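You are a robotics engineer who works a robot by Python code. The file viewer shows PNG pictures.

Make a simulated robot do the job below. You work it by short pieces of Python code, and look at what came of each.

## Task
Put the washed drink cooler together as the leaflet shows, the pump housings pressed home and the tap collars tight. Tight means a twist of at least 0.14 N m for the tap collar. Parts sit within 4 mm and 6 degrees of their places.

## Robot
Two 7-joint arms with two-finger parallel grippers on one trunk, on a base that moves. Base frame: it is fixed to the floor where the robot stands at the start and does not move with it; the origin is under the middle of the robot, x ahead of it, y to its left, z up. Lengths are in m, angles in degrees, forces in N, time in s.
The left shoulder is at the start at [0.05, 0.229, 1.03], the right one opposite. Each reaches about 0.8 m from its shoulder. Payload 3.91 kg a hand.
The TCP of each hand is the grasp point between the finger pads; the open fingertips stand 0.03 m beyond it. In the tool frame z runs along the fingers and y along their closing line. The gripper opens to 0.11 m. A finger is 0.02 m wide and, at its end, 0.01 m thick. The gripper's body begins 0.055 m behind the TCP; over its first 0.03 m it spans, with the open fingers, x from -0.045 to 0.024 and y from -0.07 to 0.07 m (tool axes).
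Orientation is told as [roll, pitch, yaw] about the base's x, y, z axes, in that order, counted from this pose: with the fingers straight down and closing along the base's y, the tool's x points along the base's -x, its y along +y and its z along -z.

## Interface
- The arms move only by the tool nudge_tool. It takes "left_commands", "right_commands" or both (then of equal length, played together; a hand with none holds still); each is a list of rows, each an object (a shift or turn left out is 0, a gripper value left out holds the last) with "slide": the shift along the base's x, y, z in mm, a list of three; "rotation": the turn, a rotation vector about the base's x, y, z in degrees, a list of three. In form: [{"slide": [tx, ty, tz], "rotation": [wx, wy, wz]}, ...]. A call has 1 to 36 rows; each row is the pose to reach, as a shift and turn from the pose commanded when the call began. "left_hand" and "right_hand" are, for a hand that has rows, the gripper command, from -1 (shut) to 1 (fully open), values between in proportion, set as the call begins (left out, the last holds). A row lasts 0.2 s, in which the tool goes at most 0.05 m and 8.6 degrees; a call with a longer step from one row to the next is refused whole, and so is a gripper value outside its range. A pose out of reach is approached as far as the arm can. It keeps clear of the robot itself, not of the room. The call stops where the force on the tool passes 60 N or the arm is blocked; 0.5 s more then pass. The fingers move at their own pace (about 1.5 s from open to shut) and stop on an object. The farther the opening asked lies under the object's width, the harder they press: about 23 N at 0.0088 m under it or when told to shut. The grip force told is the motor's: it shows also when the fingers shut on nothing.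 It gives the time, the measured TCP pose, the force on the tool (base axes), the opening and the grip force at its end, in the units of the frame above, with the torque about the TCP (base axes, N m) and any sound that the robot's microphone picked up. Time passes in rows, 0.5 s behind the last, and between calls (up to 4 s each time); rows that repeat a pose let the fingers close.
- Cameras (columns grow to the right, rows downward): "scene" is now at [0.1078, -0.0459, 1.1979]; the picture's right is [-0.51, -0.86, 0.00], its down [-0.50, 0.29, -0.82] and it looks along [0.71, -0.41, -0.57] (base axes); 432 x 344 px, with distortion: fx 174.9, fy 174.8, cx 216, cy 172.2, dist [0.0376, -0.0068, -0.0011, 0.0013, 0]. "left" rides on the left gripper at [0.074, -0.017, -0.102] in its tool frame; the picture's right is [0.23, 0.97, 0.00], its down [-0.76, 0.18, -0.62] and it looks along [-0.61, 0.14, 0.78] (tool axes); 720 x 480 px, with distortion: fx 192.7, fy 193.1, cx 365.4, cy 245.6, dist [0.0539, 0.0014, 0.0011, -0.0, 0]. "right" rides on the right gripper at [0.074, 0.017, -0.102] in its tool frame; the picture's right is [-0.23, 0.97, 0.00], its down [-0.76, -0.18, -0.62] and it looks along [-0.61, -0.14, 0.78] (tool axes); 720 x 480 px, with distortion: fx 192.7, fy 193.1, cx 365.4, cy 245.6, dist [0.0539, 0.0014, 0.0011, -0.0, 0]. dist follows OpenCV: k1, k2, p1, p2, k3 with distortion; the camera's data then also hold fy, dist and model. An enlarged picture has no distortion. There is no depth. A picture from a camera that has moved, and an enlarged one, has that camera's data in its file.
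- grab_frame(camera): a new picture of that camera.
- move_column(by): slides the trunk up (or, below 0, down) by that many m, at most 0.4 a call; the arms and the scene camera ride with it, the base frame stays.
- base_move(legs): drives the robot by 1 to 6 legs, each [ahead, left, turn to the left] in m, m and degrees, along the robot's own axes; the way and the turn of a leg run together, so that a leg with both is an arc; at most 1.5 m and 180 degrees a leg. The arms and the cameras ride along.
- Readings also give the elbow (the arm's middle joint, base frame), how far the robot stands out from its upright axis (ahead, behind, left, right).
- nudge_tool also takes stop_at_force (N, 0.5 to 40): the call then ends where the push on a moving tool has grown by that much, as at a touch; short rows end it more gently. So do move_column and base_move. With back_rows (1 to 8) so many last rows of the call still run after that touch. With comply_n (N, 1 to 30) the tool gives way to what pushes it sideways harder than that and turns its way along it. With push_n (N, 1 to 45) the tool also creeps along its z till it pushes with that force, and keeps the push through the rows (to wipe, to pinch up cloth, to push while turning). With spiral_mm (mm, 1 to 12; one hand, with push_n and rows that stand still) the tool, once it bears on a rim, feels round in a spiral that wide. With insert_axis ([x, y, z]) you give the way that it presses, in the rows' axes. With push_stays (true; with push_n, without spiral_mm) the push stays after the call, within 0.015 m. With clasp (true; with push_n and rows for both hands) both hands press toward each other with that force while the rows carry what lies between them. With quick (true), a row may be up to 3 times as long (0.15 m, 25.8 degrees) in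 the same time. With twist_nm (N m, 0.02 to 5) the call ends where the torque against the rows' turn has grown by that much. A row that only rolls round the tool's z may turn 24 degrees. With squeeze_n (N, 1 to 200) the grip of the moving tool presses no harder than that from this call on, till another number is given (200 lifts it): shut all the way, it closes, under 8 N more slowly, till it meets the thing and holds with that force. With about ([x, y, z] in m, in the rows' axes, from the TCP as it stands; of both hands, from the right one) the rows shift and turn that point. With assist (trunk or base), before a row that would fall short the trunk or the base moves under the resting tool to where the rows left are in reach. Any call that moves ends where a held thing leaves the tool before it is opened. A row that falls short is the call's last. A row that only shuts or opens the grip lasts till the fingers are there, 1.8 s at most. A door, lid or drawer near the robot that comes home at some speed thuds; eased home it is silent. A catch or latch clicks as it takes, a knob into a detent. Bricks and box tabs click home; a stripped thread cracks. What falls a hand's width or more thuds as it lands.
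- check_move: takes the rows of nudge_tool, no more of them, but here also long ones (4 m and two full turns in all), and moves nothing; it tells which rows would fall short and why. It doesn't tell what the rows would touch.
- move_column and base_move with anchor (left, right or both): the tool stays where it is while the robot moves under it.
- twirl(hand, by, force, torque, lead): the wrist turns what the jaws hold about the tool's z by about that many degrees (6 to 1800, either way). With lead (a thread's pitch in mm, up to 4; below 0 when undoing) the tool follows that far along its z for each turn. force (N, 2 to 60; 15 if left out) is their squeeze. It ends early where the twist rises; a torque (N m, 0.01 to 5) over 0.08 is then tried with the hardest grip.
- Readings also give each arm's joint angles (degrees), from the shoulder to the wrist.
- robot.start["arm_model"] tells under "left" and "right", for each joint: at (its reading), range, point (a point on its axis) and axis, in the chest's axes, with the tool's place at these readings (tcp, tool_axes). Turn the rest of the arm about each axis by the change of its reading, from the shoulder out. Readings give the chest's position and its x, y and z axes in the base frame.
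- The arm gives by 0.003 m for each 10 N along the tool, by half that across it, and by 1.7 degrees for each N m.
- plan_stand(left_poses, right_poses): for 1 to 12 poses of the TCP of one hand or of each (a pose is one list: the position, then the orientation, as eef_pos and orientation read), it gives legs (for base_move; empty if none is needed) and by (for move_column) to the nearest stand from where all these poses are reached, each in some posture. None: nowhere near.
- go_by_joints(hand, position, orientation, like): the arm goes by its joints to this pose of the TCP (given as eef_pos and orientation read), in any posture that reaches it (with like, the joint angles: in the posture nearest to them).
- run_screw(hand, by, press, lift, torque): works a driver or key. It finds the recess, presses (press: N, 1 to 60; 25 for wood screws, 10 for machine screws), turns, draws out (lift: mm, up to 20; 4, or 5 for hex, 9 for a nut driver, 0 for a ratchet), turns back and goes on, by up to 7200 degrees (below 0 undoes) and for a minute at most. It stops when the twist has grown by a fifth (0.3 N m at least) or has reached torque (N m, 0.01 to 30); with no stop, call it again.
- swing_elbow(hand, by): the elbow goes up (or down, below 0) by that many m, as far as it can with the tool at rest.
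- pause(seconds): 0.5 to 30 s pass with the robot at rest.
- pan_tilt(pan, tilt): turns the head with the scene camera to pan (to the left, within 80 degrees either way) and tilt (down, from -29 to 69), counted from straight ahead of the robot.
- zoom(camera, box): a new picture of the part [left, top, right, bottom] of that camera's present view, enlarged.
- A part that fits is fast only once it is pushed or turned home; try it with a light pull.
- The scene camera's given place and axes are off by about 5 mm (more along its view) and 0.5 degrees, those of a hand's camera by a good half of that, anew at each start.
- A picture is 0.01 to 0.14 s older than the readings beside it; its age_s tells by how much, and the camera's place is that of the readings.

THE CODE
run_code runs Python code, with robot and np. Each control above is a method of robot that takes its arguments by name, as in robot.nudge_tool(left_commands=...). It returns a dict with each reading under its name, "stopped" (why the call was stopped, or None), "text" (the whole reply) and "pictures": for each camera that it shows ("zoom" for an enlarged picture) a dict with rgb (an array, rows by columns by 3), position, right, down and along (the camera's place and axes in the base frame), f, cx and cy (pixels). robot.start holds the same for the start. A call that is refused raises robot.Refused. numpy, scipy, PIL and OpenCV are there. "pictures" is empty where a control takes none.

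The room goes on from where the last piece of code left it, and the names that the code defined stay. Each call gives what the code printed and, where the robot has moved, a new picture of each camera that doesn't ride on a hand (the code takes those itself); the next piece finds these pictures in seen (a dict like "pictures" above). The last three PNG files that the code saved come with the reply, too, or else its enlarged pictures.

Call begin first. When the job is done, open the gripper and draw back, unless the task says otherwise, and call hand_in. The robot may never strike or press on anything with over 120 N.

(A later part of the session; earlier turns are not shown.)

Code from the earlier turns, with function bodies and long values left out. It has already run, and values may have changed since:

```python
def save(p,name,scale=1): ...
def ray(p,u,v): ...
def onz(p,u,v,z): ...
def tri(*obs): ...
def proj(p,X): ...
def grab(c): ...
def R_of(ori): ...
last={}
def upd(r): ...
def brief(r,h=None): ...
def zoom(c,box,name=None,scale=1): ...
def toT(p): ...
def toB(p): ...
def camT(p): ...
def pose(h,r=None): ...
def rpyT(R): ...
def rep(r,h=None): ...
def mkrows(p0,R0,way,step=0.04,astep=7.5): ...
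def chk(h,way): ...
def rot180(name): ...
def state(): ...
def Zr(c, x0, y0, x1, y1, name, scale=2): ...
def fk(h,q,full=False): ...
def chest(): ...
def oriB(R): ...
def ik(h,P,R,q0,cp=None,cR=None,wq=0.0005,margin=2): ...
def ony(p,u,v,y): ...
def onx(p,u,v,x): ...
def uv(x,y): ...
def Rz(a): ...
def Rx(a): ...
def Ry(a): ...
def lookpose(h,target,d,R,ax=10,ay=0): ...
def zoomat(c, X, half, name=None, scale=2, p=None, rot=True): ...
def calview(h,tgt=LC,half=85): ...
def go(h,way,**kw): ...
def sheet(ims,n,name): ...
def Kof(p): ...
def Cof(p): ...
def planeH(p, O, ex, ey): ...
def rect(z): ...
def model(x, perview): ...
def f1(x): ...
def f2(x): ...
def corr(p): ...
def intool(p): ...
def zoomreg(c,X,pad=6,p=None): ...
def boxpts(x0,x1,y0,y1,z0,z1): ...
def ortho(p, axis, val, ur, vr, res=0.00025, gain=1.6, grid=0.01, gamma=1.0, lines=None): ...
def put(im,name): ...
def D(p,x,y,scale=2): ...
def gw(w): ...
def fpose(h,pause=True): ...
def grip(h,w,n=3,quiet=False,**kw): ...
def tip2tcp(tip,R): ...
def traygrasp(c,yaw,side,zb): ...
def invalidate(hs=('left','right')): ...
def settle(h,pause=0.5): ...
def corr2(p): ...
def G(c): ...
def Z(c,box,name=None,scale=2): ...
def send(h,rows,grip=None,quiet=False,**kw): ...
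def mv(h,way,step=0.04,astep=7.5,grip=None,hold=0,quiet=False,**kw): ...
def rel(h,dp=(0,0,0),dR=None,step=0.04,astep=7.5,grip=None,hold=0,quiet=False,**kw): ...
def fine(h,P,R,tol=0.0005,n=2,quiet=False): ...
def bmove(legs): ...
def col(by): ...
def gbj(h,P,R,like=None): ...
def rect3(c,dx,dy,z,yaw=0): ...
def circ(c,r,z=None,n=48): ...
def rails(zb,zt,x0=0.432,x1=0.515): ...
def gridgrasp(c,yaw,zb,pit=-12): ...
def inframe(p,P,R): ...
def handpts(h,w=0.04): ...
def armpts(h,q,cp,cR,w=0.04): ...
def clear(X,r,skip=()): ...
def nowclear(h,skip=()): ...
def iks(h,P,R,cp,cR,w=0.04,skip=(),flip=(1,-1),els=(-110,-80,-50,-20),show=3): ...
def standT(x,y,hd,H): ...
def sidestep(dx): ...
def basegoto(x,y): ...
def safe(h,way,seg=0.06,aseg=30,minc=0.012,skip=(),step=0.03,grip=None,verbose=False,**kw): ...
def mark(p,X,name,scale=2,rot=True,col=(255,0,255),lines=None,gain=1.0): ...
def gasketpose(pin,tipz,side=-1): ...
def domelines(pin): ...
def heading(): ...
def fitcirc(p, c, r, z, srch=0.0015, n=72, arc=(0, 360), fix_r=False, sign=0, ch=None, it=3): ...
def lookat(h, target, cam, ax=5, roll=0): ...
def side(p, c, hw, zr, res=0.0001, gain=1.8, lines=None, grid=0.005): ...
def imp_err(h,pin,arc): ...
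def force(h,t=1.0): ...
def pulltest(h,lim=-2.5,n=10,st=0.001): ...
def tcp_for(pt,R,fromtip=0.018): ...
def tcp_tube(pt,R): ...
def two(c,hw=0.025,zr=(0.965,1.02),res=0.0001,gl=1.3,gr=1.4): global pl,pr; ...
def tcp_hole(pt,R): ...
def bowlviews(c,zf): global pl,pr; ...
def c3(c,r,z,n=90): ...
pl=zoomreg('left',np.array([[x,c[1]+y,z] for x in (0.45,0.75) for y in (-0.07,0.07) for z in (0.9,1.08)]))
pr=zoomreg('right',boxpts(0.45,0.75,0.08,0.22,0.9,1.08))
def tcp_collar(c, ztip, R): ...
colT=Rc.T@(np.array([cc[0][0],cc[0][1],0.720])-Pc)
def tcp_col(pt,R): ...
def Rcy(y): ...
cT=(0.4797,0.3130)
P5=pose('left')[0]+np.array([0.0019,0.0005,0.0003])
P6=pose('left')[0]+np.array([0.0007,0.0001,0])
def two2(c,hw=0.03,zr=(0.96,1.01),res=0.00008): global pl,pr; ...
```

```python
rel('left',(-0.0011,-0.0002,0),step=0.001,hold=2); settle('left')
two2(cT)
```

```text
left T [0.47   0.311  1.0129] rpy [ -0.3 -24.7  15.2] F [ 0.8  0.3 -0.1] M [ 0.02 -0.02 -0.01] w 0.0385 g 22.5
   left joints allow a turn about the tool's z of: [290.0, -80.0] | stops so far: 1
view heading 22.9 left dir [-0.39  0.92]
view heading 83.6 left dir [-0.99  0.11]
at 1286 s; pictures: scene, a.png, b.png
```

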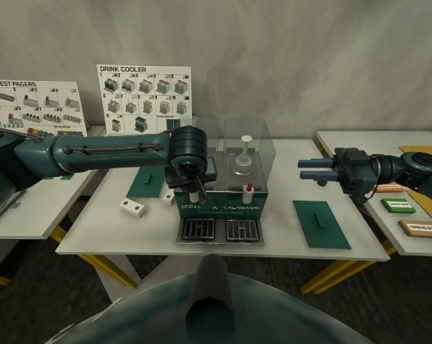

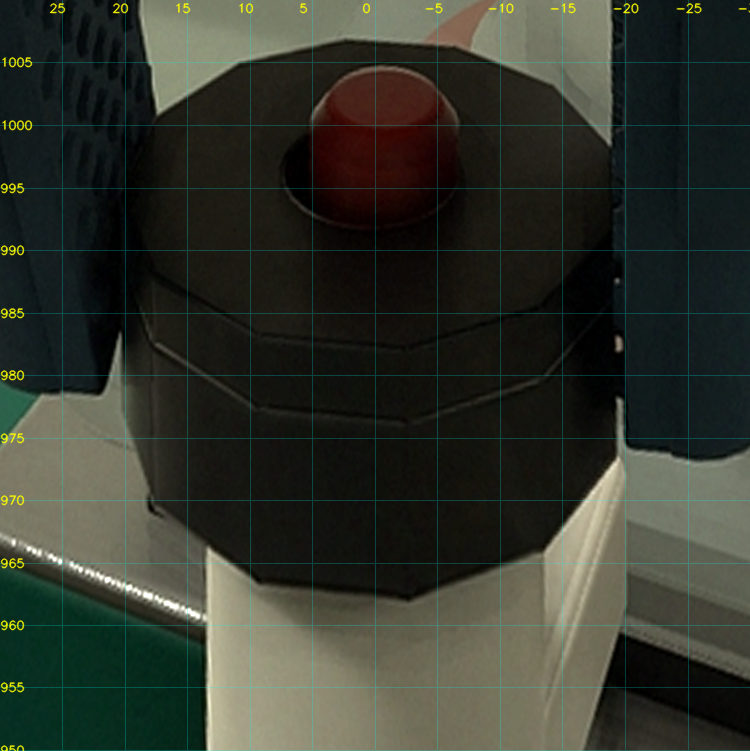

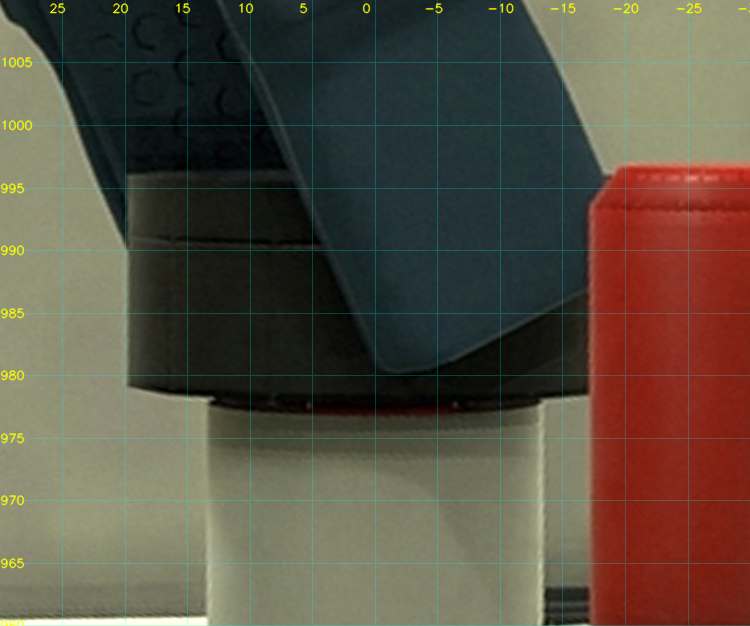

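```python
rel('left',(0,-0.0002,-0.013),step=0.001,stop_at_force=2.4); settle('left'); print(pose('left')[0],force('left',1.0))
two2(cT)
```

```text
left T [0.4701 0.3113 1.0118] rpy [ -0.3 -24.7  15.2] F [ 1.1  0.9 -0.7] M [-0.    0.04  0.01] w 0.0385 g 22.7
STOPPED stopped in row 5 (left hand): the force on the tool changed by as much as was asked; the commanded pose now lies on the row's line, as far along as the tool got
   left joints allow a turn about the tool's z of: [290.0, -80.0] | stops so far: 1 | stopped in row 5 (left hand): the force on the tool changed by as much as was asked; the commanded pose now lies on the row's line, as far along as the tool got
[0.4702 0.3114 1.0118] (array([ 0.0838, -0.2073,  0.2   ]), array([ 0.0207,  0.0084, -0.01  ]))
view heading 22.8 left dir [-0.39  0.92]
view heading 83.6 left dir [-0.99  0.11]
at 1289 s; pictures: scene, a.png, b.png
```

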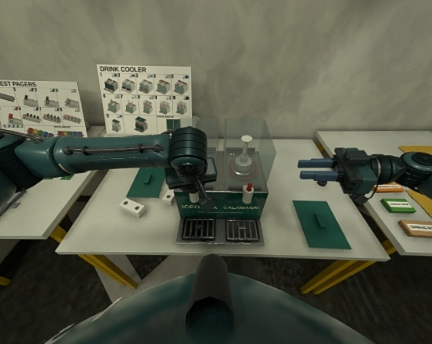

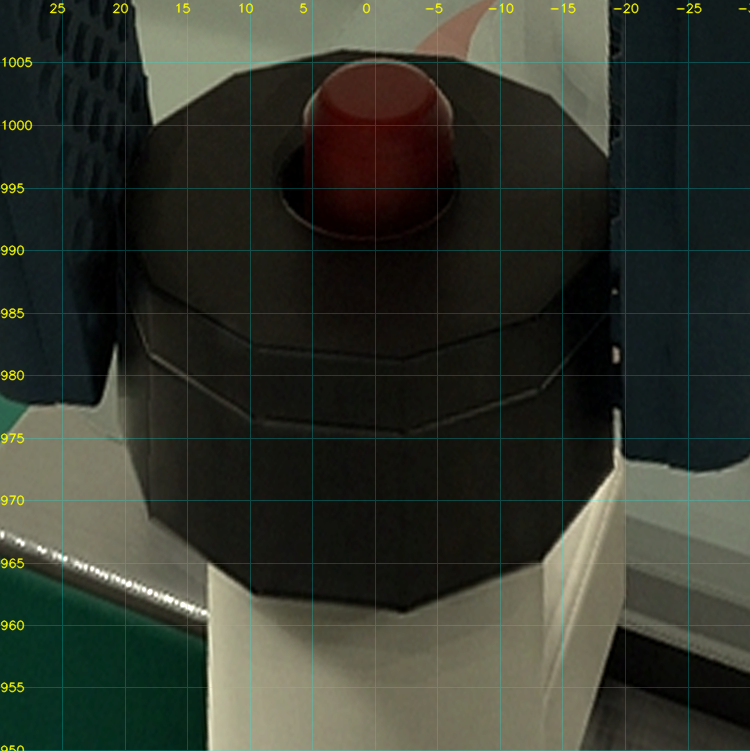

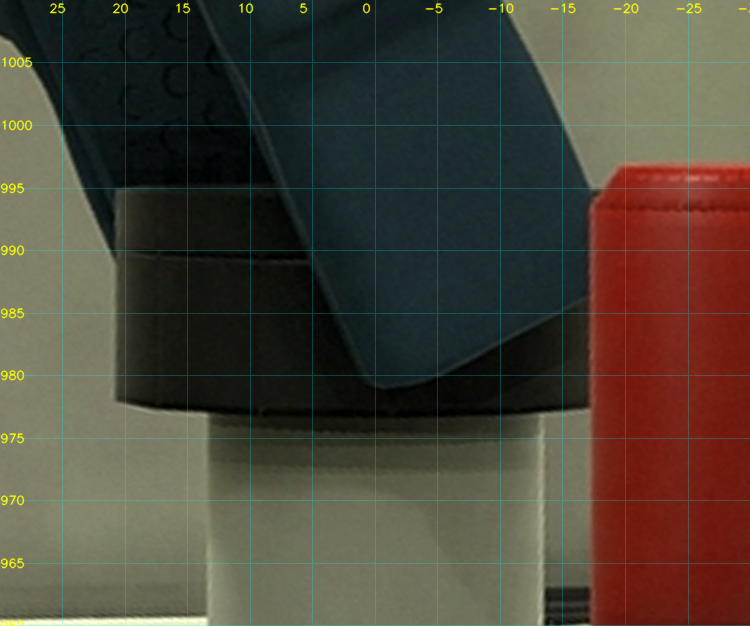

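```python
rel('left',(0.0005,-0.0001,-0.001),step=0.001,hold=2)
print(force('left',0.6),pose('left')[0])
rel('left',(0.0005,-0.0001,-0.0003),step=0.001,hold=2)
print(force('left',0.6),pose('left')[0])
two2(cT)
```

```text
left T [0.4698 0.3107 1.0112] rpy [ -0.3 -24.7  15.2] F [0.8 1.3 0.1] M [ 0.01 -0.01 -0.01] w 0.0385 g 23.0
   left joints allow a turn about the tool's z of: [290.0, -80.0] | stops so far: 1
(array([-0.0486, -0.3573, -0.4   ]), array([ 0.0225, -0.0199,  0.04  ])) [0.4697 0.3109 1.0112]
left T [0.4697 0.3109 1.0112] rpy [ -0.3 -24.7  15.2] F [ 0.  -0.1 -0.2] M [0.01 0.01 0.02] w 0.0385 g 22.5
   left joints allow a turn about the tool's z of: [290.0, -80.0] | stops so far: 1
(array([ 0.0088, -0.1411, -0.2   ]), array([0.0207, 0.0084, 0.01  ])) [0.4697 0.3109 1.0112]
view heading 23.1 left dir [-0.39  0.92]
view heading 83.6 left dir [-0.99  0.11]
at 1292 s; pictures: scene, a.png, b.png
```

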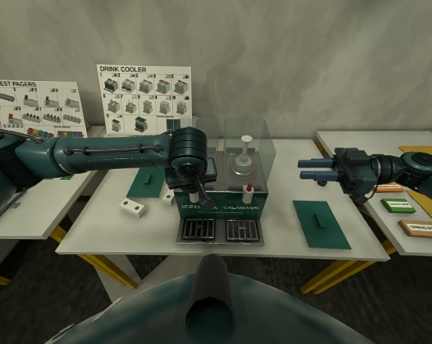

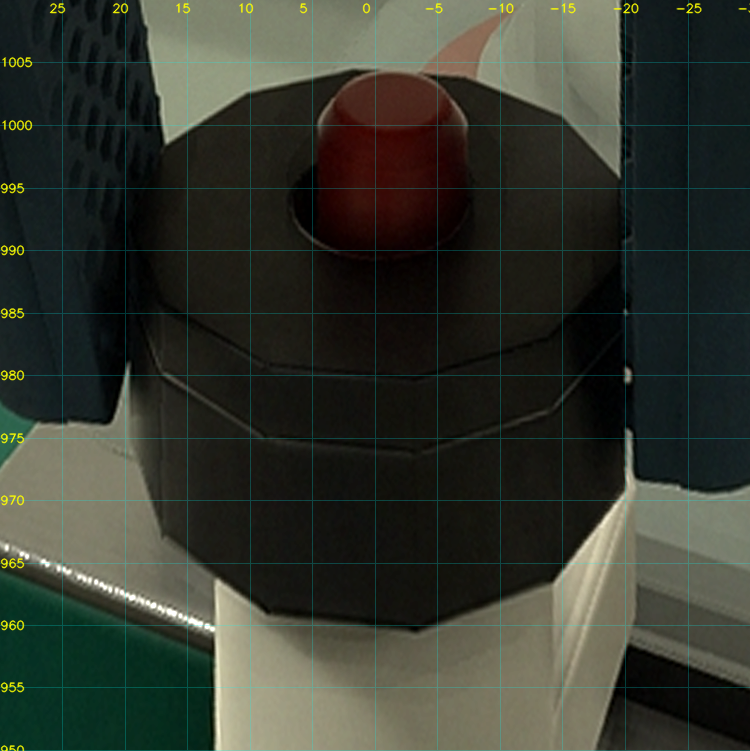

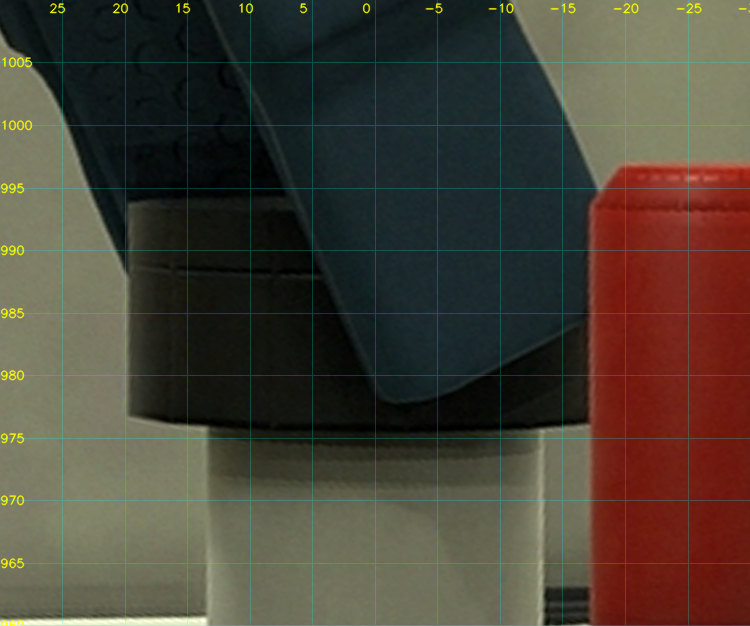

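```python
rel('left',(0,0,-0.012),step=0.001,stop_at_force=2.6); settle('left'); print(pose('left')[0],force('left',1.0))
two2(cT)
```

```text
left T [0.4702 0.3119 1.0062] rpy [  0.1 -24.8  14.9] F [ 0.4  0.3 -0.1] M [ 0.22 -0.06 -0.06] w 0.0385 g 23.0
STOPPED stopped in row 8 (left hand): the force on the tool changed by as much as was asked; the commanded pose now lies on the row's line, as far along as the tool got
   left joints allow a turn about the tool's z of: [290.0, -80.0] | stops so far: 1 | stopped in row 8 (left hand): the force on the tool changed by as much as was asked; the commanded pose now lies on the row's line, as far along as the tool got
[0.4703 0.3118 1.0063] (array([-2.554 , -1.0804, -0.4   ]), array([ 0.1945, -0.0516, -0.02  ]))
view heading 23.2 left dir [-0.39  0.92]
view heading 83.6 left dir [-0.99  0.11]
at 1295 s; pictures: scene, a.png, b.png
```

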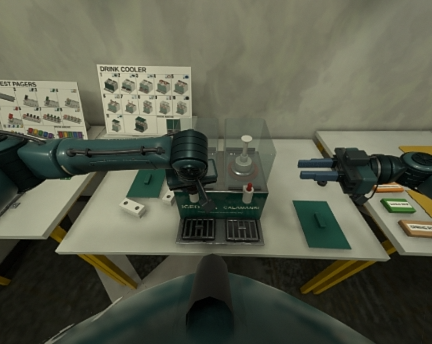

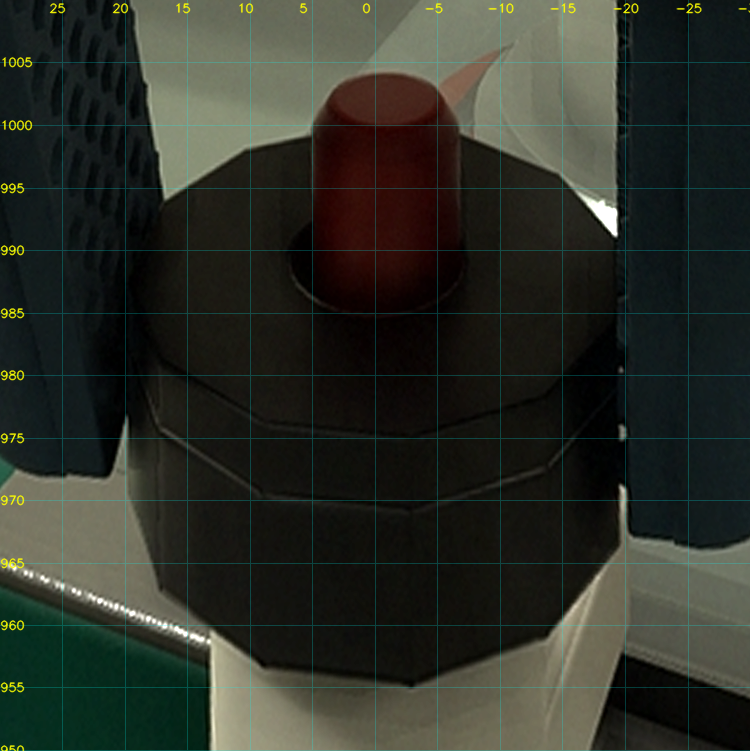

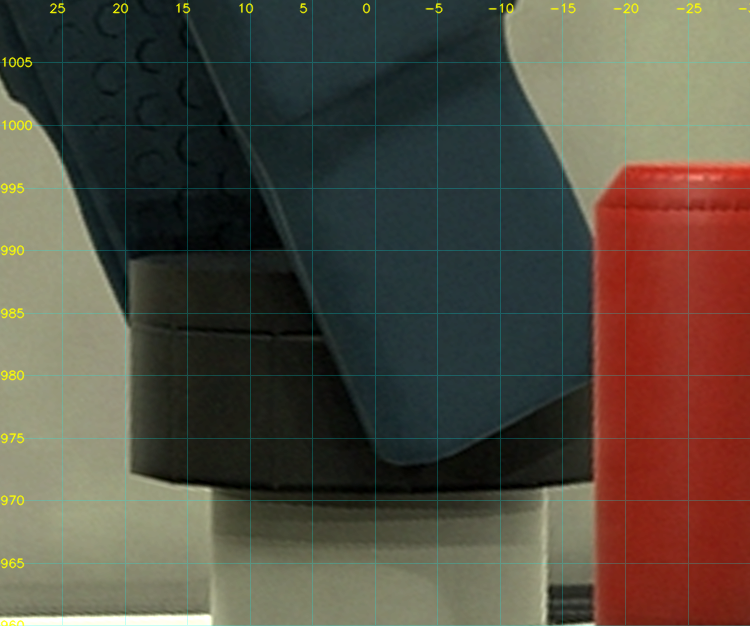

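```python
def stroke(h,dyaw,lead=0.003,astep=3.0,dp=(0,0,0),tw=0.12,hold=0,quiet=False):
    P,R=pose(h); c=P+R@colT; n=max(1,int(np.ceil(abs(dyaw)/astep)))
    way=[(c+Rz(a)@(P-c)+np.array([0,0,lead*a/360])+np.array(dp)*min(1,3*a/dyaw), Rz(a)@R) for a in np.linspace(0,dyaw,n+1)[1:]]
    kw={} if tw is None else dict(twist_nm=tw)
    return mv(h,way,step=0.02,astep=astep+0.5,hold=hold,quiet=quiet,**kw)
r=stroke('left',-30,dp=(-0.0003,-0.0001,0))
settle('left'); print(force('left',1.0))
two2(cT)
```

```text
left T [0.4693 0.3178 1.0069] rpy [ -0.1 -24.8 -14.9] F [-0.8 -0.3  2.9] M [0.34 0.04 0.03] w 0.0385 g 23.5
   left joints allow a turn about the tool's z of: [270.0, -130.0] | stops so far: 1
(array([-0.1411, -0.0088,  3.    ]), array([0.2964, 0.0185, 0.04  ]))
view heading -7.7 left dir [0.13 0.99]
view heading 83.7 left dir [-0.99  0.11]
at 1299 s; pictures: scene, a.png, b.png
```

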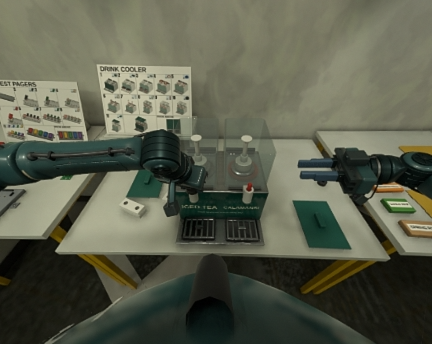

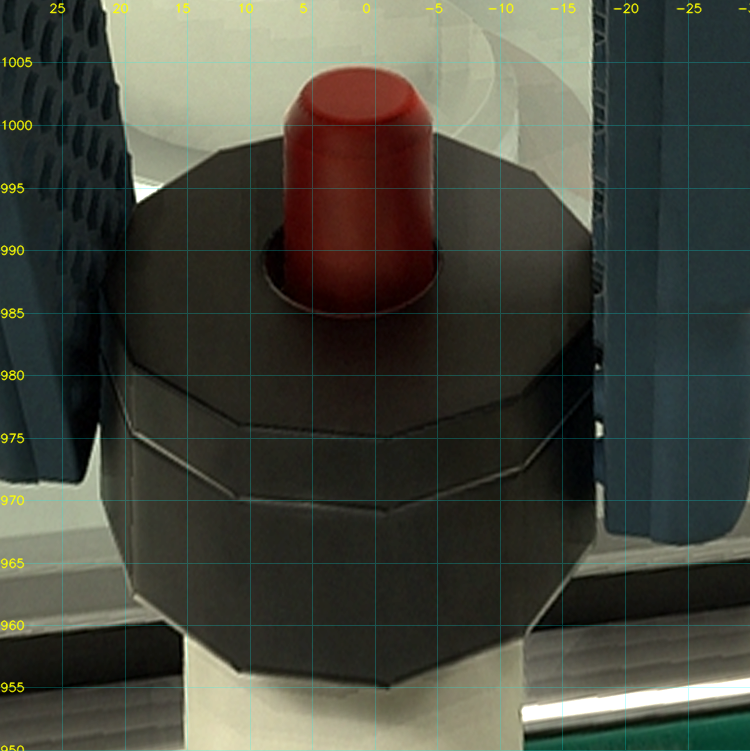

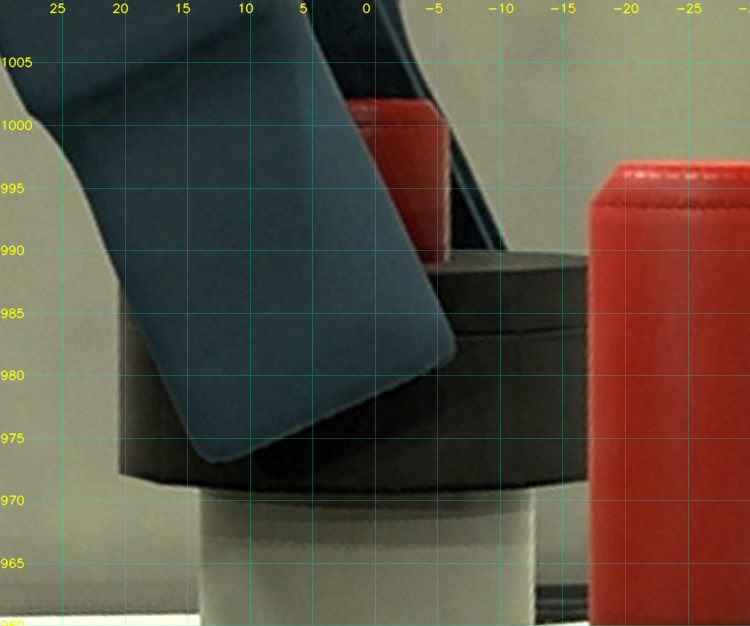

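```python
from scipy.spatial.transform import Rotation as Rot
def wrench(h,t=1.0):
    f,m=force(h,t); P,R=pose(h); c=P+R@colT+np.array([0,0,0.009])
    return f, m+np.cross(P-c,f)
def relax(h,fz=1.0,g=1.0):
    f,m=wrench(h,1.0); P,R=pose(h); c=P+R@colT+np.array([0,0,0.009])
    dp=np.array([f[0]/6700,f[1]/6700,(f[2]-fz)/2500])*g
    dR=Rot.from_rotvec(np.radians([m[0]*1.9*g,m[1]*1.9*g,0])).as_matrix()
    mv(h,(c+dR@(P-c)+dp,dR@R),hold=2,quiet=True)
    f2,m2=wrench(h,1.0); print('relax',np.round(f,1),np.round(m,3),'->',np.round(f2,1),np.round(m2,3))
    return f2,m2
relax('left'); relax('left')
r=stroke('left',-30)
settle('left'); print(wrench('left',1.0))
two2(cT)
```

```text
relax [0.5 0.6 2.5] [0.274 0.057 0.022] -> [1.7 1.3 0.2] [ 0.198  0.001 -0.018]
relax [1.6 0.9 0.8] [0.195 0.017 0.017] -> [0.6 1.2 5.2] [0.271 0.017 0.006]
left T [0.4694 0.3222 1.0037] rpy [ -0.1 -25.5 -44.7] F [-0.4  1.   5.8] M [ 0.02 -0.06  0.04] w 0.0385 g 22.3
   left joints allow a turn about the tool's z of: [210.0, -170.0] | stops so far: 1
(array([-0.5424,  0.7455,  5.4   ]), array([ 0.0866,  0.0276, -0.002 ]))
view heading -37.4 left dir [0.61 0.79]
view heading 83.6 left dir [-0.99  0.11]
at 1309 s; pictures: scene, a.png, b.png
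```

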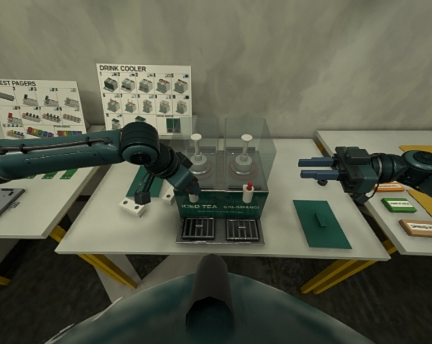

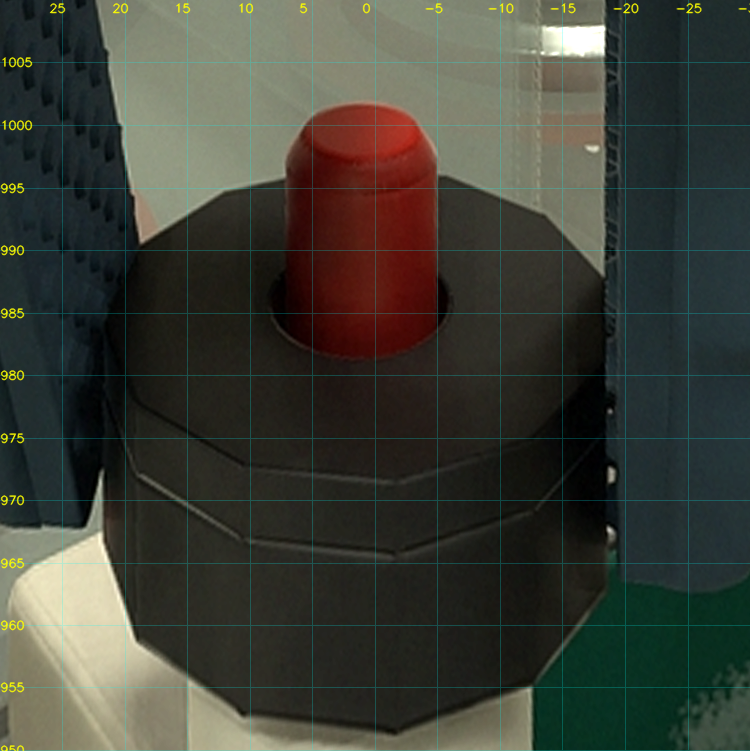

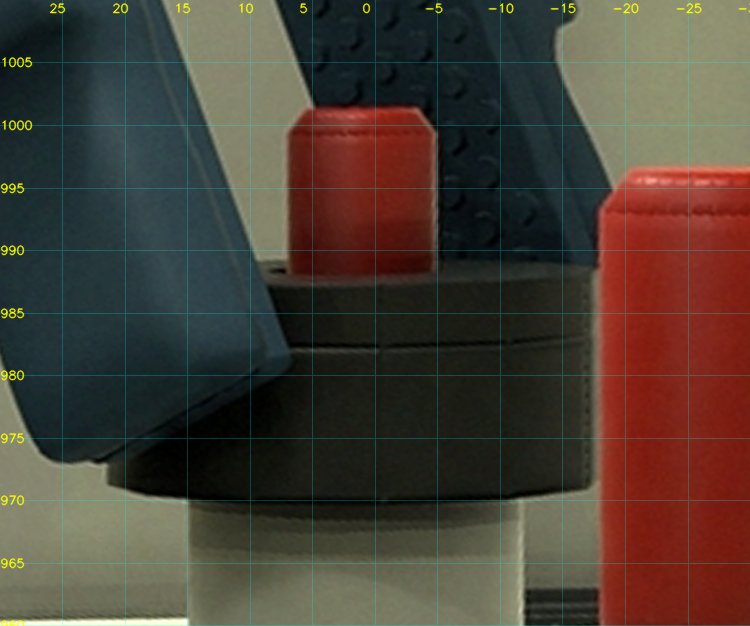

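```python
rel('left',(0.0005,0,0.0015),step=0.001,hold=2)
grip('left',0.050,n=3); invalidate(['left']); settle('left')
print(nowclear('left',skip=('tapL',)))
Pc,Rc=pose('left'); print(Pc+Rc@colT, rpyT(Rc))
two2(cT)
```

```text
left T [0.4695 0.3225 1.0039] rpy [ -0.3 -25.4 -44.9] F [ 0.3 -1.   4.4] M [ 0.06 -0.09 -0.01] w 0.0385 g 22.8
   left joints allow a turn about the tool's z of: [210.0, -170.0] | stops so far: 1
left T [0.4694 0.3227 1.004 ] rpy [ -0.2 -25.4 -45. ] F [-0.6  1.   0.4] M [0.03 0.   0.01] w 0.0505 g 0.1
   left joints allow a turn about the tool's z of: [210.0, -170.0] | stops so far: 1
(0.0143, 'bowlL', 8)
[0.4774 0.3151 0.9708] [ -0.3  -25.5  -44.93]
view heading -37.8 left dir [0.61 0.79]
view heading 83.6 left dir [-0.99  0.11]
at 1312 s; pictures: scene, a.png, b.png
```

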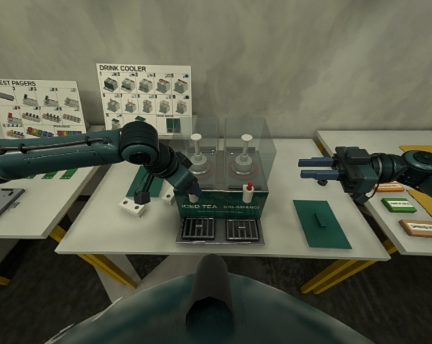

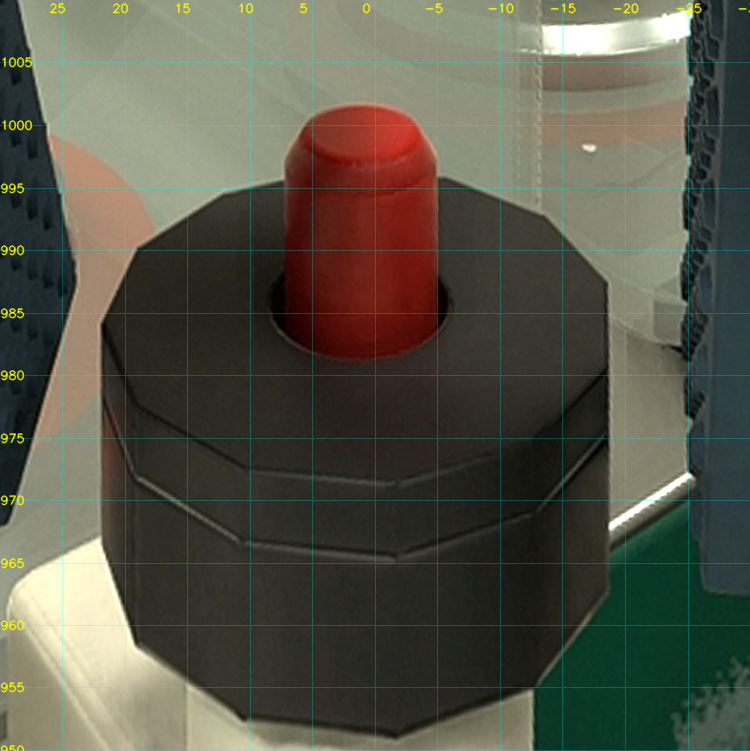

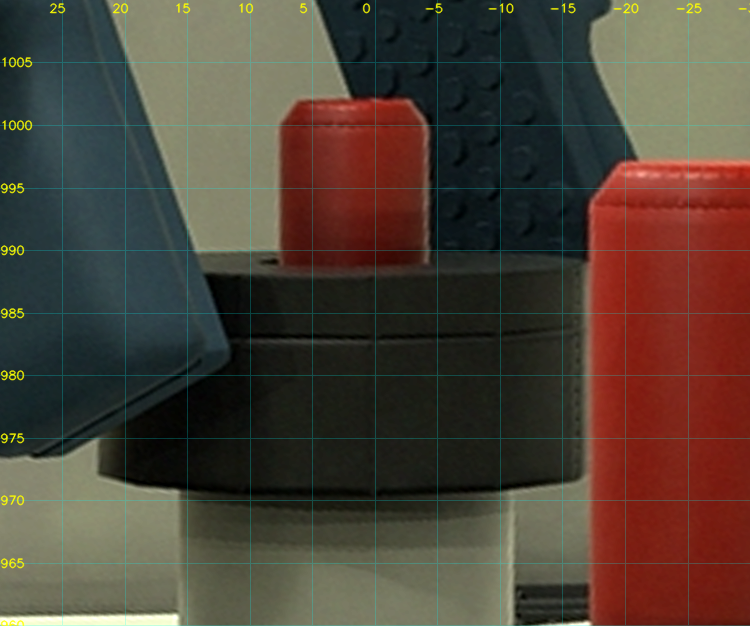

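```python
c0=np.array([0.4785,0.3138]); zb=0.9725
def swingback(h,c0,zb,y1,dy=10):
    y0=rpyT(pose(h)[1])[2]
    n=max(1,int(np.ceil(abs(y1-y0)/dy)))
    way=[(tcp_col((c0[0],c0[1],zb),Rcy(y)),Rcy(y)) for y in np.linspace(y0,y1,n+1)[1:]]
    r=mv(h,way,step=0.02,astep=5.1,stop_at_force=4,quiet=True)
    settle(h); fine(h,*way[-1],tol=0.0006,quiet=True)
    print('at',np.round(pose(h)[0]+pose(h)[1]@colT,4),np.round(rpyT(pose(h)[1]),1),last[h+'_joint angles'],r['stopped'])
    return r
r=swingback('left',c0,zb,45)
print(nowclear('left',skip=('tapL',)))
two2(cT)
```

```text
at [0.4797 0.3137 0.9727] [  0.  -24.8  44.8] [90.4, 16.8, -96.6, 106.1, 70.5, -100.7, 132.3] None
(0.0136, 'bowlL', 0)
view heading 52.6 left dir [-0.79  0.61]
view heading 83.6 left dir [-0.99  0.11]
at 1319 s; pictures: scene, a.png, b.png
```

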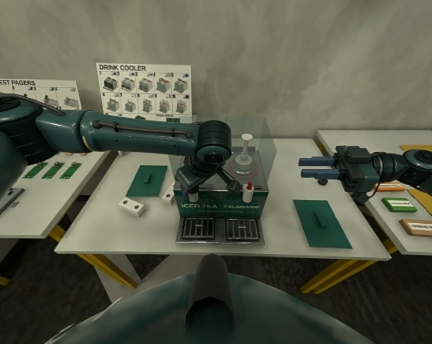

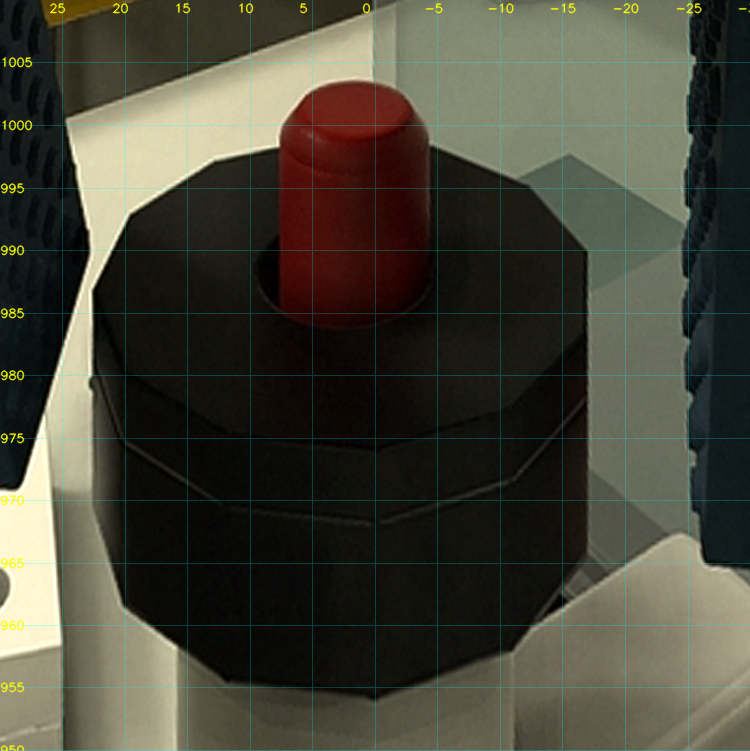

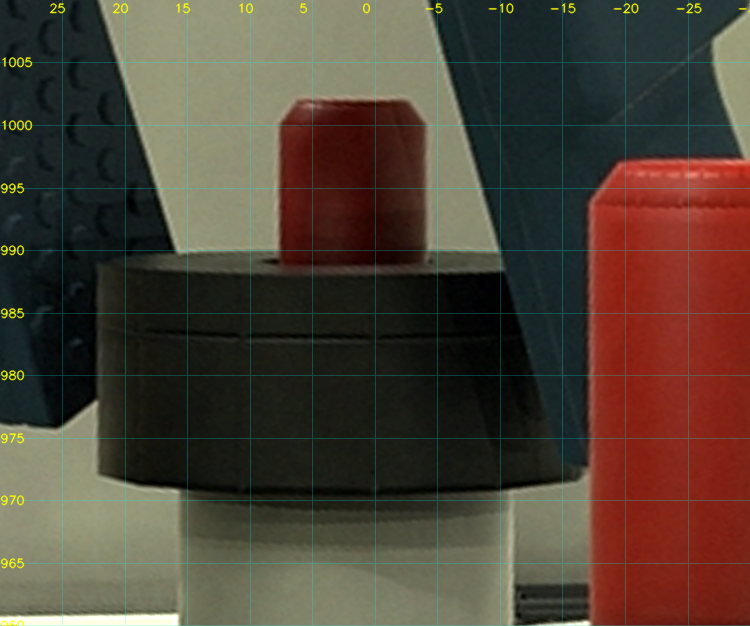

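```python
import cv2
def stemlat(h,c,z=0.996):
    """lateral offset of the red stem from c, seen from hand h; returns (offset, left dir)"""
    p=zoomreg(h,np.array([[c[0]+dx,c[1]+dy,zz] for dx in(-0.02,0.02) for dy in (-0.02,0.02) for zz in (0.96,1.01)]))
    P,R=pose(h); cam=P+R@np.array([0.074,-0.017 if h=='left' else 0.017,-0.102])
    v=np.array([c[0]-cam[0],c[1]-cam[1]]); v/=np.linalg.norm(v); l=np.array([-v[1],v[0]])
    s=np.arange(-0.016,0.016,0.0001); out=[]
    for zz in (z-0.002,z,z+0.002):
        X=np.c_[c[0]+s*l[0],c[1]+s*l[1],np.full(len(s),zz)]
        uv=np.array(proj(p,X)); uv=uv.reshape(-1,2) if uv.shape[-1]==2 else uv.T
        px=cv2.remap(p['rgb'].astype(np.float32),uv[:,0].astype(np.float32)[None],uv[:,1].astype(np.float32)[None],cv2.INTER_LINEAR)[0]
        m=(px[:,0]>1.7*px[:,1])&(px[:,0]>25)
        if m.sum()>40: out.append(((s[m].min()+s[m].max())/2,s[m].max()-s[m].min()))
    return np.median(out,axis=0),l
print(stemlat('left',cT))
```

```text
(array([0.0018, 0.0116]), array([-0.7964,  0.6048]))
at 1319 s; pictures: 2352_zoom.png
```

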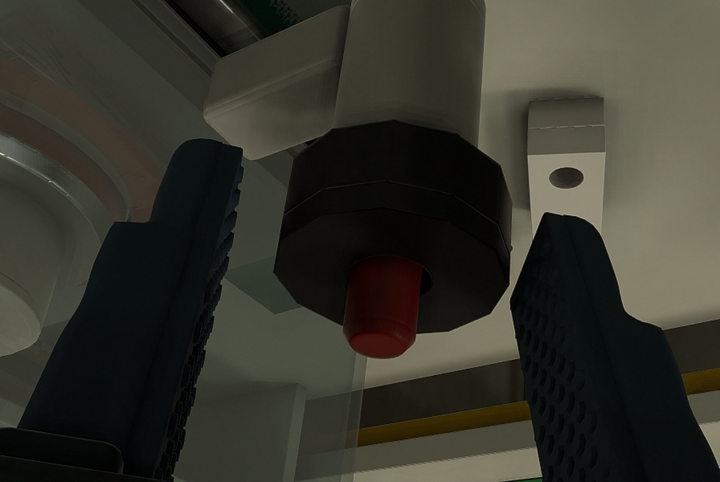

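```python
cc=np.array([0.4783,0.3155])
fine('left',tcp_col((cc[0],cc[1],0.9725),Rcy(45)),Rcy(45),tol=0.0005)
grip('left',0.043,n=2,quiet=True); grip('left',0,n=3); settle('left')
print(wrench('left',0.8))
def run90(h,dp=np.zeros(3),parts=3,ang=-30,lead=0.0035):
    for i in range(parts):
        f,m=wrench(h,0.6)
        dz=np.clip((f[2]-1.2)/2500,-0.001,0.0015)
        r=stroke(h,ang,lead=lead,dp=np.array(dp)/parts+np.array([f[0]/9000,f[1]/9000,dz]),quiet=True,tw=0.10)
        settle(h); f,m=wrench(h,0.6)
        print('yaw %.1f'%rpyT(pose(h)[1])[2],'F',np.round(f,1),'M',np.round(m,3),'c',np.round(pose(h)[0]+pose(h)[1]@colT,4),r['stopped'],r.get('heard'))
        if r['stopped'] or m[2]>0.09: return False
    return True
ok=run90('left',dp=(0.0005,-0.0015,0))
two2(cT)
```

```text
left at [0.471  0.3075 1.0055] [ -0.3 -25.1  45. ] err mm [-0.   0.1  0.2]
left T [0.4703 0.3076 1.0039] rpy [ -0.3 -25.1  45. ] F [-0.4  0.8 -0.8] M [ 0.02 -0.03  0.  ] w 0.0379 g 22.9
   left joints allow a turn about the tool's z of: [310.0, -40.0] | stops so far: 1
(array([0.2647, 0.2999, 0.    ]), array([-0.0214,  0.0055,  0.0298]))
yaw 15.0 F [1.5 0.2 3.5] M [-0.032  0.128  0.033] c [0.4776 0.3149 0.9706] None None
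yaw -14.9 F [1.7 0.2 3.2] M [0.003 0.061 0.033] c [0.4777 0.3153 0.97  ] None None
yaw -45.0 F [0.3 0.7 4.7] M [ 0.055  0.054 -0.028] c [0.4785 0.3146 0.9703] None None
view heading -37.3 left dir [0.61 0.8 ]
view heading 83.7 left dir [-0.99  0.11]
at 1336 s; pictures: scene, a.png, b.png
```

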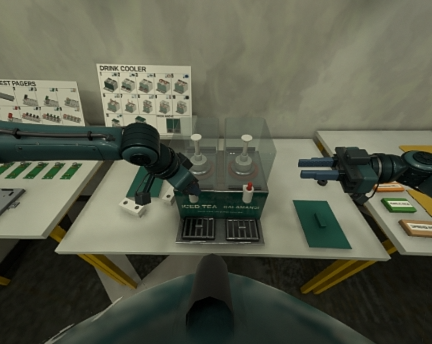

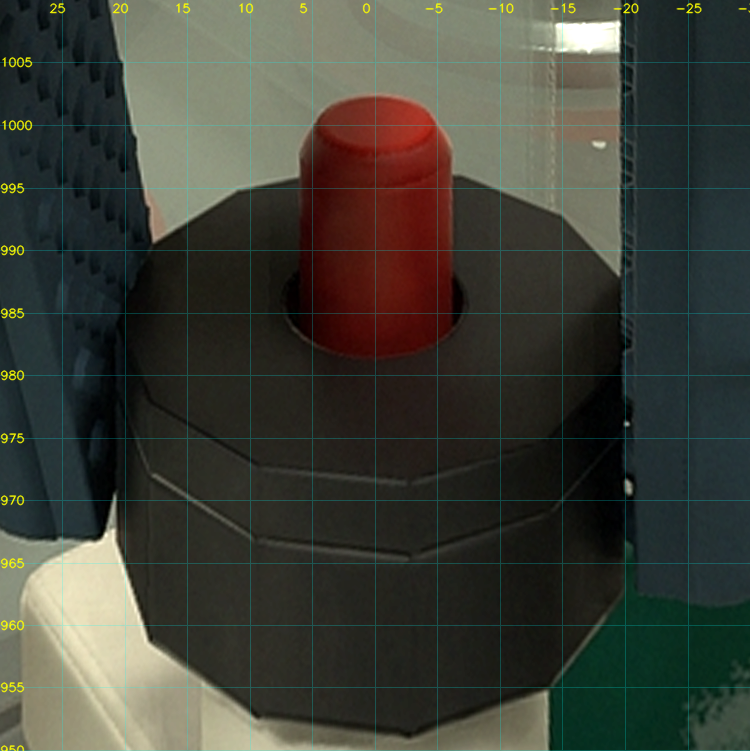

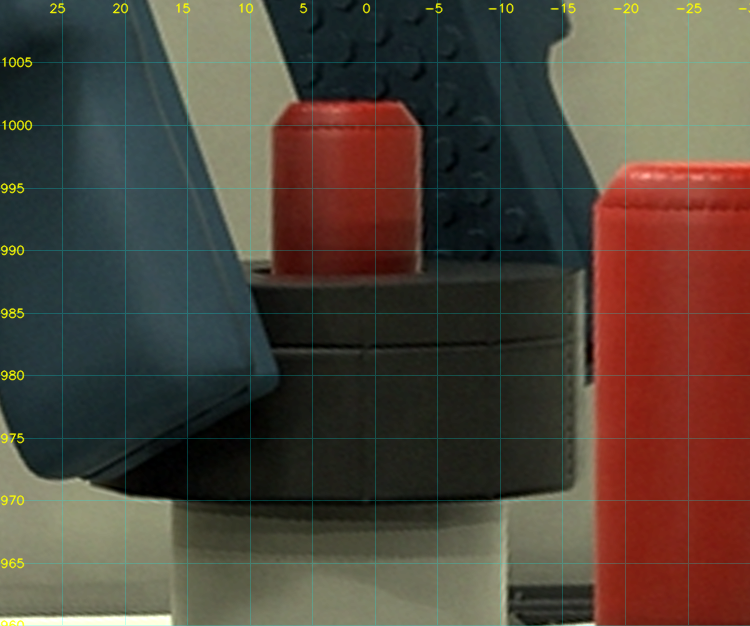

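```python
def cycle(h,ctarget,zb,y1=45,lead=0.002):
    f,m=wrench(h,0.6)
    if f[2]>2: rel(h,(0,0,min(0.0015,(f[2]-0.5)/2500)),step=0.001,hold=1,quiet=True)
    grip(h,0.050,n=3,quiet=True); invalidate([h]); settle(h)
    P,R=pose(h); c=(P+R@colT)[:2]
    (o,w),l=stemlat(h,c); c=c+l*o*0.8
    r=swingback(h,c,zb,y1)
    if r['stopped']: return False
    (o,w),l=stemlat(h,c); c=c+l*o*0.8; print('collar at',np.round(c,4),'stem off',round(o*1000,1))
    fine(h,tcp_col((c[0],c[1],zb),Rcy(y1)),Rcy(y1),tol=0.0006,quiet=True)
    grip(h,0.043,n=2,quiet=True); grip(h,0,n=3,quiet=True); settle(h); print('w',last[h+'_gripper_width'])
    dp=np.clip(np.array(ctarget)-c,-0.0015,0.0015)
    return run90(h,dp=(dp[0],dp[1],0),lead=lead)
zb=0.9720
for k in range(3):
    ok=cycle('left',(0.4795,0.3130),zb); zb-=0.00075
    if not ok: break
two2(cT)
```

```text
at [0.4788 0.3146 0.9705] [  0.3 -25.2  44.8] [90.6, 16.6, -97.3, 106.2, 70.3, -100.5, 132.8] None
collar at [0.4785 0.3144] stem off 0.6
w 0.0381
yaw 15.1 F [0.1 0.9 5.4] M [-0.001  0.027  0.031] c [0.4777 0.3141 0.971 ] None None
yaw -15.3 F [ 1.1 -0.7  3.3] M [0.072 0.1   0.015] c [0.4783 0.3144 0.9707] None None
yaw -45.3 F [0.1 0.4 3.2] M [0.026 0.058 0.006] c [0.4777 0.3138 0.9707] None None
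at [0.4795 0.3136 0.9702] [  0.1 -25.4  45. ] [91.2, 16.3, -97.9, 106.0, 70.8, -100.2, 133.3] None
collar at [0.4785 0.3139] stem off 0.7
w 0.0382
yaw 14.4 F [0.7 0.7 3.6] M [ 0.003 -0.001  0.004] c [0.4786 0.3136 0.9696] None None
yaw -15.3 F [ 2.6 -0.5  1.6] M [0.03  0.094 0.019] c [0.4782 0.3141 0.9704] None None
yaw -45.3 F [3.3 2.  1. ] M [-0.064  0.123 -0.001] c [0.4786 0.3134 0.9695] None None
at [0.4785 0.3144 0.9705] [ -0.1 -25.5  45.3] [92.0, 16.4, -98.2, 106.3, 71.2, -99.8, 133.7] None
collar at [0.4782 0.3136] stem off 0.4
w 0.0382
yaw 14.7 F [0.8 1.4 2.4] M [-0.071  0.057  0.028] c [0.4787 0.3128 0.9705] None None
yaw -15.3 F [ 1.2 -0.4  0. ] M [-0.008  0.069 -0.019] c [0.4779 0.3123 0.9696] None None
yaw -45.4 F [ 1.6 -0.2  3.2] M [0.096 0.111 0.04 ] c [0.4797 0.3118 0.9687] None None
view heading -36.3 left dir [0.59 0.81]
view heading 83.6 left dir [-0.99  0.11]
at 1415 s; pictures: scene, a.png, b.png
```

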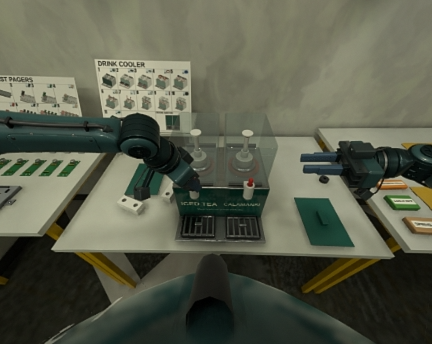

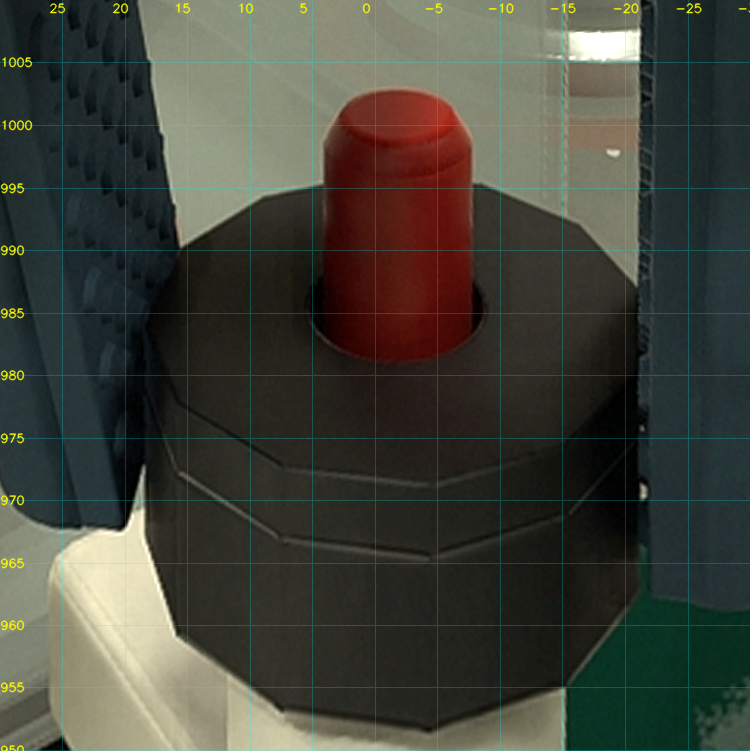

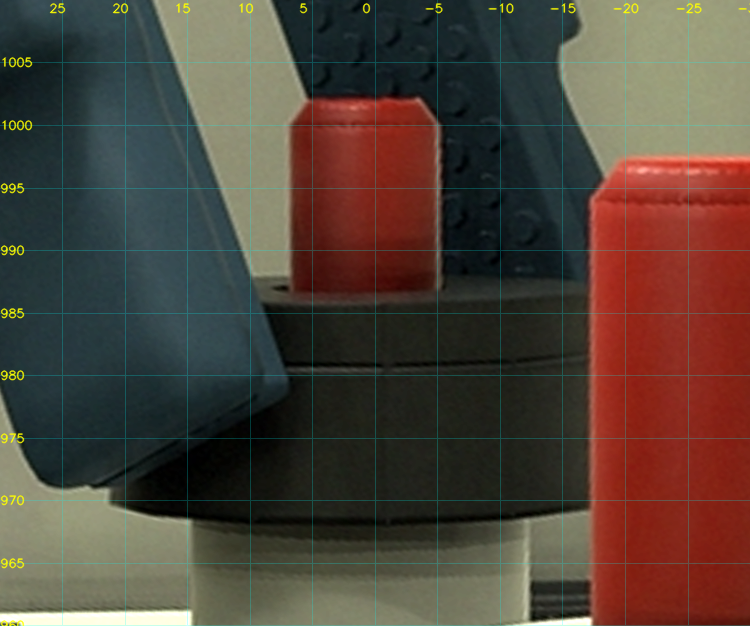

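```python
zb=0.9700
for k in range(3):
    ok=cycle('left',(0.4795,0.3128),zb); zb-=0.0006
    if not ok: break
two2(cT)
```

```text
at [0.4777 0.314  0.97  ] [ -0.2 -24.9  45. ] [95.7, 16.6, -99.0, 106.8, 75.0, -98.5, 133.4] None
collar at [0.4802 0.3124] stem off -2.2
w 0.0382
yaw 15.2 F [ 2.7 -0.5  1.5] M [0.008 0.066 0.033] c [0.4787 0.3138 0.9704] None None
yaw -14.7 F [ 1.4 -0.8  2.2] M [0.009 0.099 0.045] c [0.4787 0.312  0.9696] None None
yaw -44.7 F [-0.7  0.1  0. ] M [ 0.047 -0.007 -0.056] c [0.4784 0.3129 0.9681] None None
at [0.4766 0.3127 0.9687] [  0.  -25.1  44.9] [94.6, 16.4, -98.5, 106.6, 74.1, -99.3, 133.4] None
collar at [0.4789 0.3122] stem off -1.0
w 0.0381
yaw 15.0 F [ 0.3 -0.6  3. ] M [0.031 0.082 0.017] c [0.4783 0.3145 0.969 ] None None
yaw -14.9 F [ 3.2 -0.7  0.1] M [ 0.034  0.128 -0.   ] c [0.4794 0.3172 0.969 ] None None
yaw -45.0 F [1.3 0.2 3.7] M [0.071 0.071 0.049] c [0.4791 0.3163 0.9683] None None
at [0.4786 0.3168 0.9673] [ -0.1 -25.1  44.8] [94.6, 17.1, -99.1, 107.0, 73.7, -98.6, 133.2] None
collar at [0.4781 0.3166] stem off 1.1
w 0.0383
yaw 15.1 F [-1.9 -1.8  3.5] M [0.049 0.084 0.023] c [0.4788 0.3149 0.9676] None None
yaw -14.8 F [ 0.3 -0.4  2.5] M [0.057 0.051 0.034] c [0.481  0.3154 0.9675] None None
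yaw -44.9 F [-2.6 -1.   1.2] M [ 0.048 -0.067  0.048] c [0.4798 0.3149 0.9684] None None
view heading -37.9 left dir [0.61 0.79]
view heading 83.7 left dir [-0.99  0.11]
at 1490 s; pictures: scene, a.png, b.png
```

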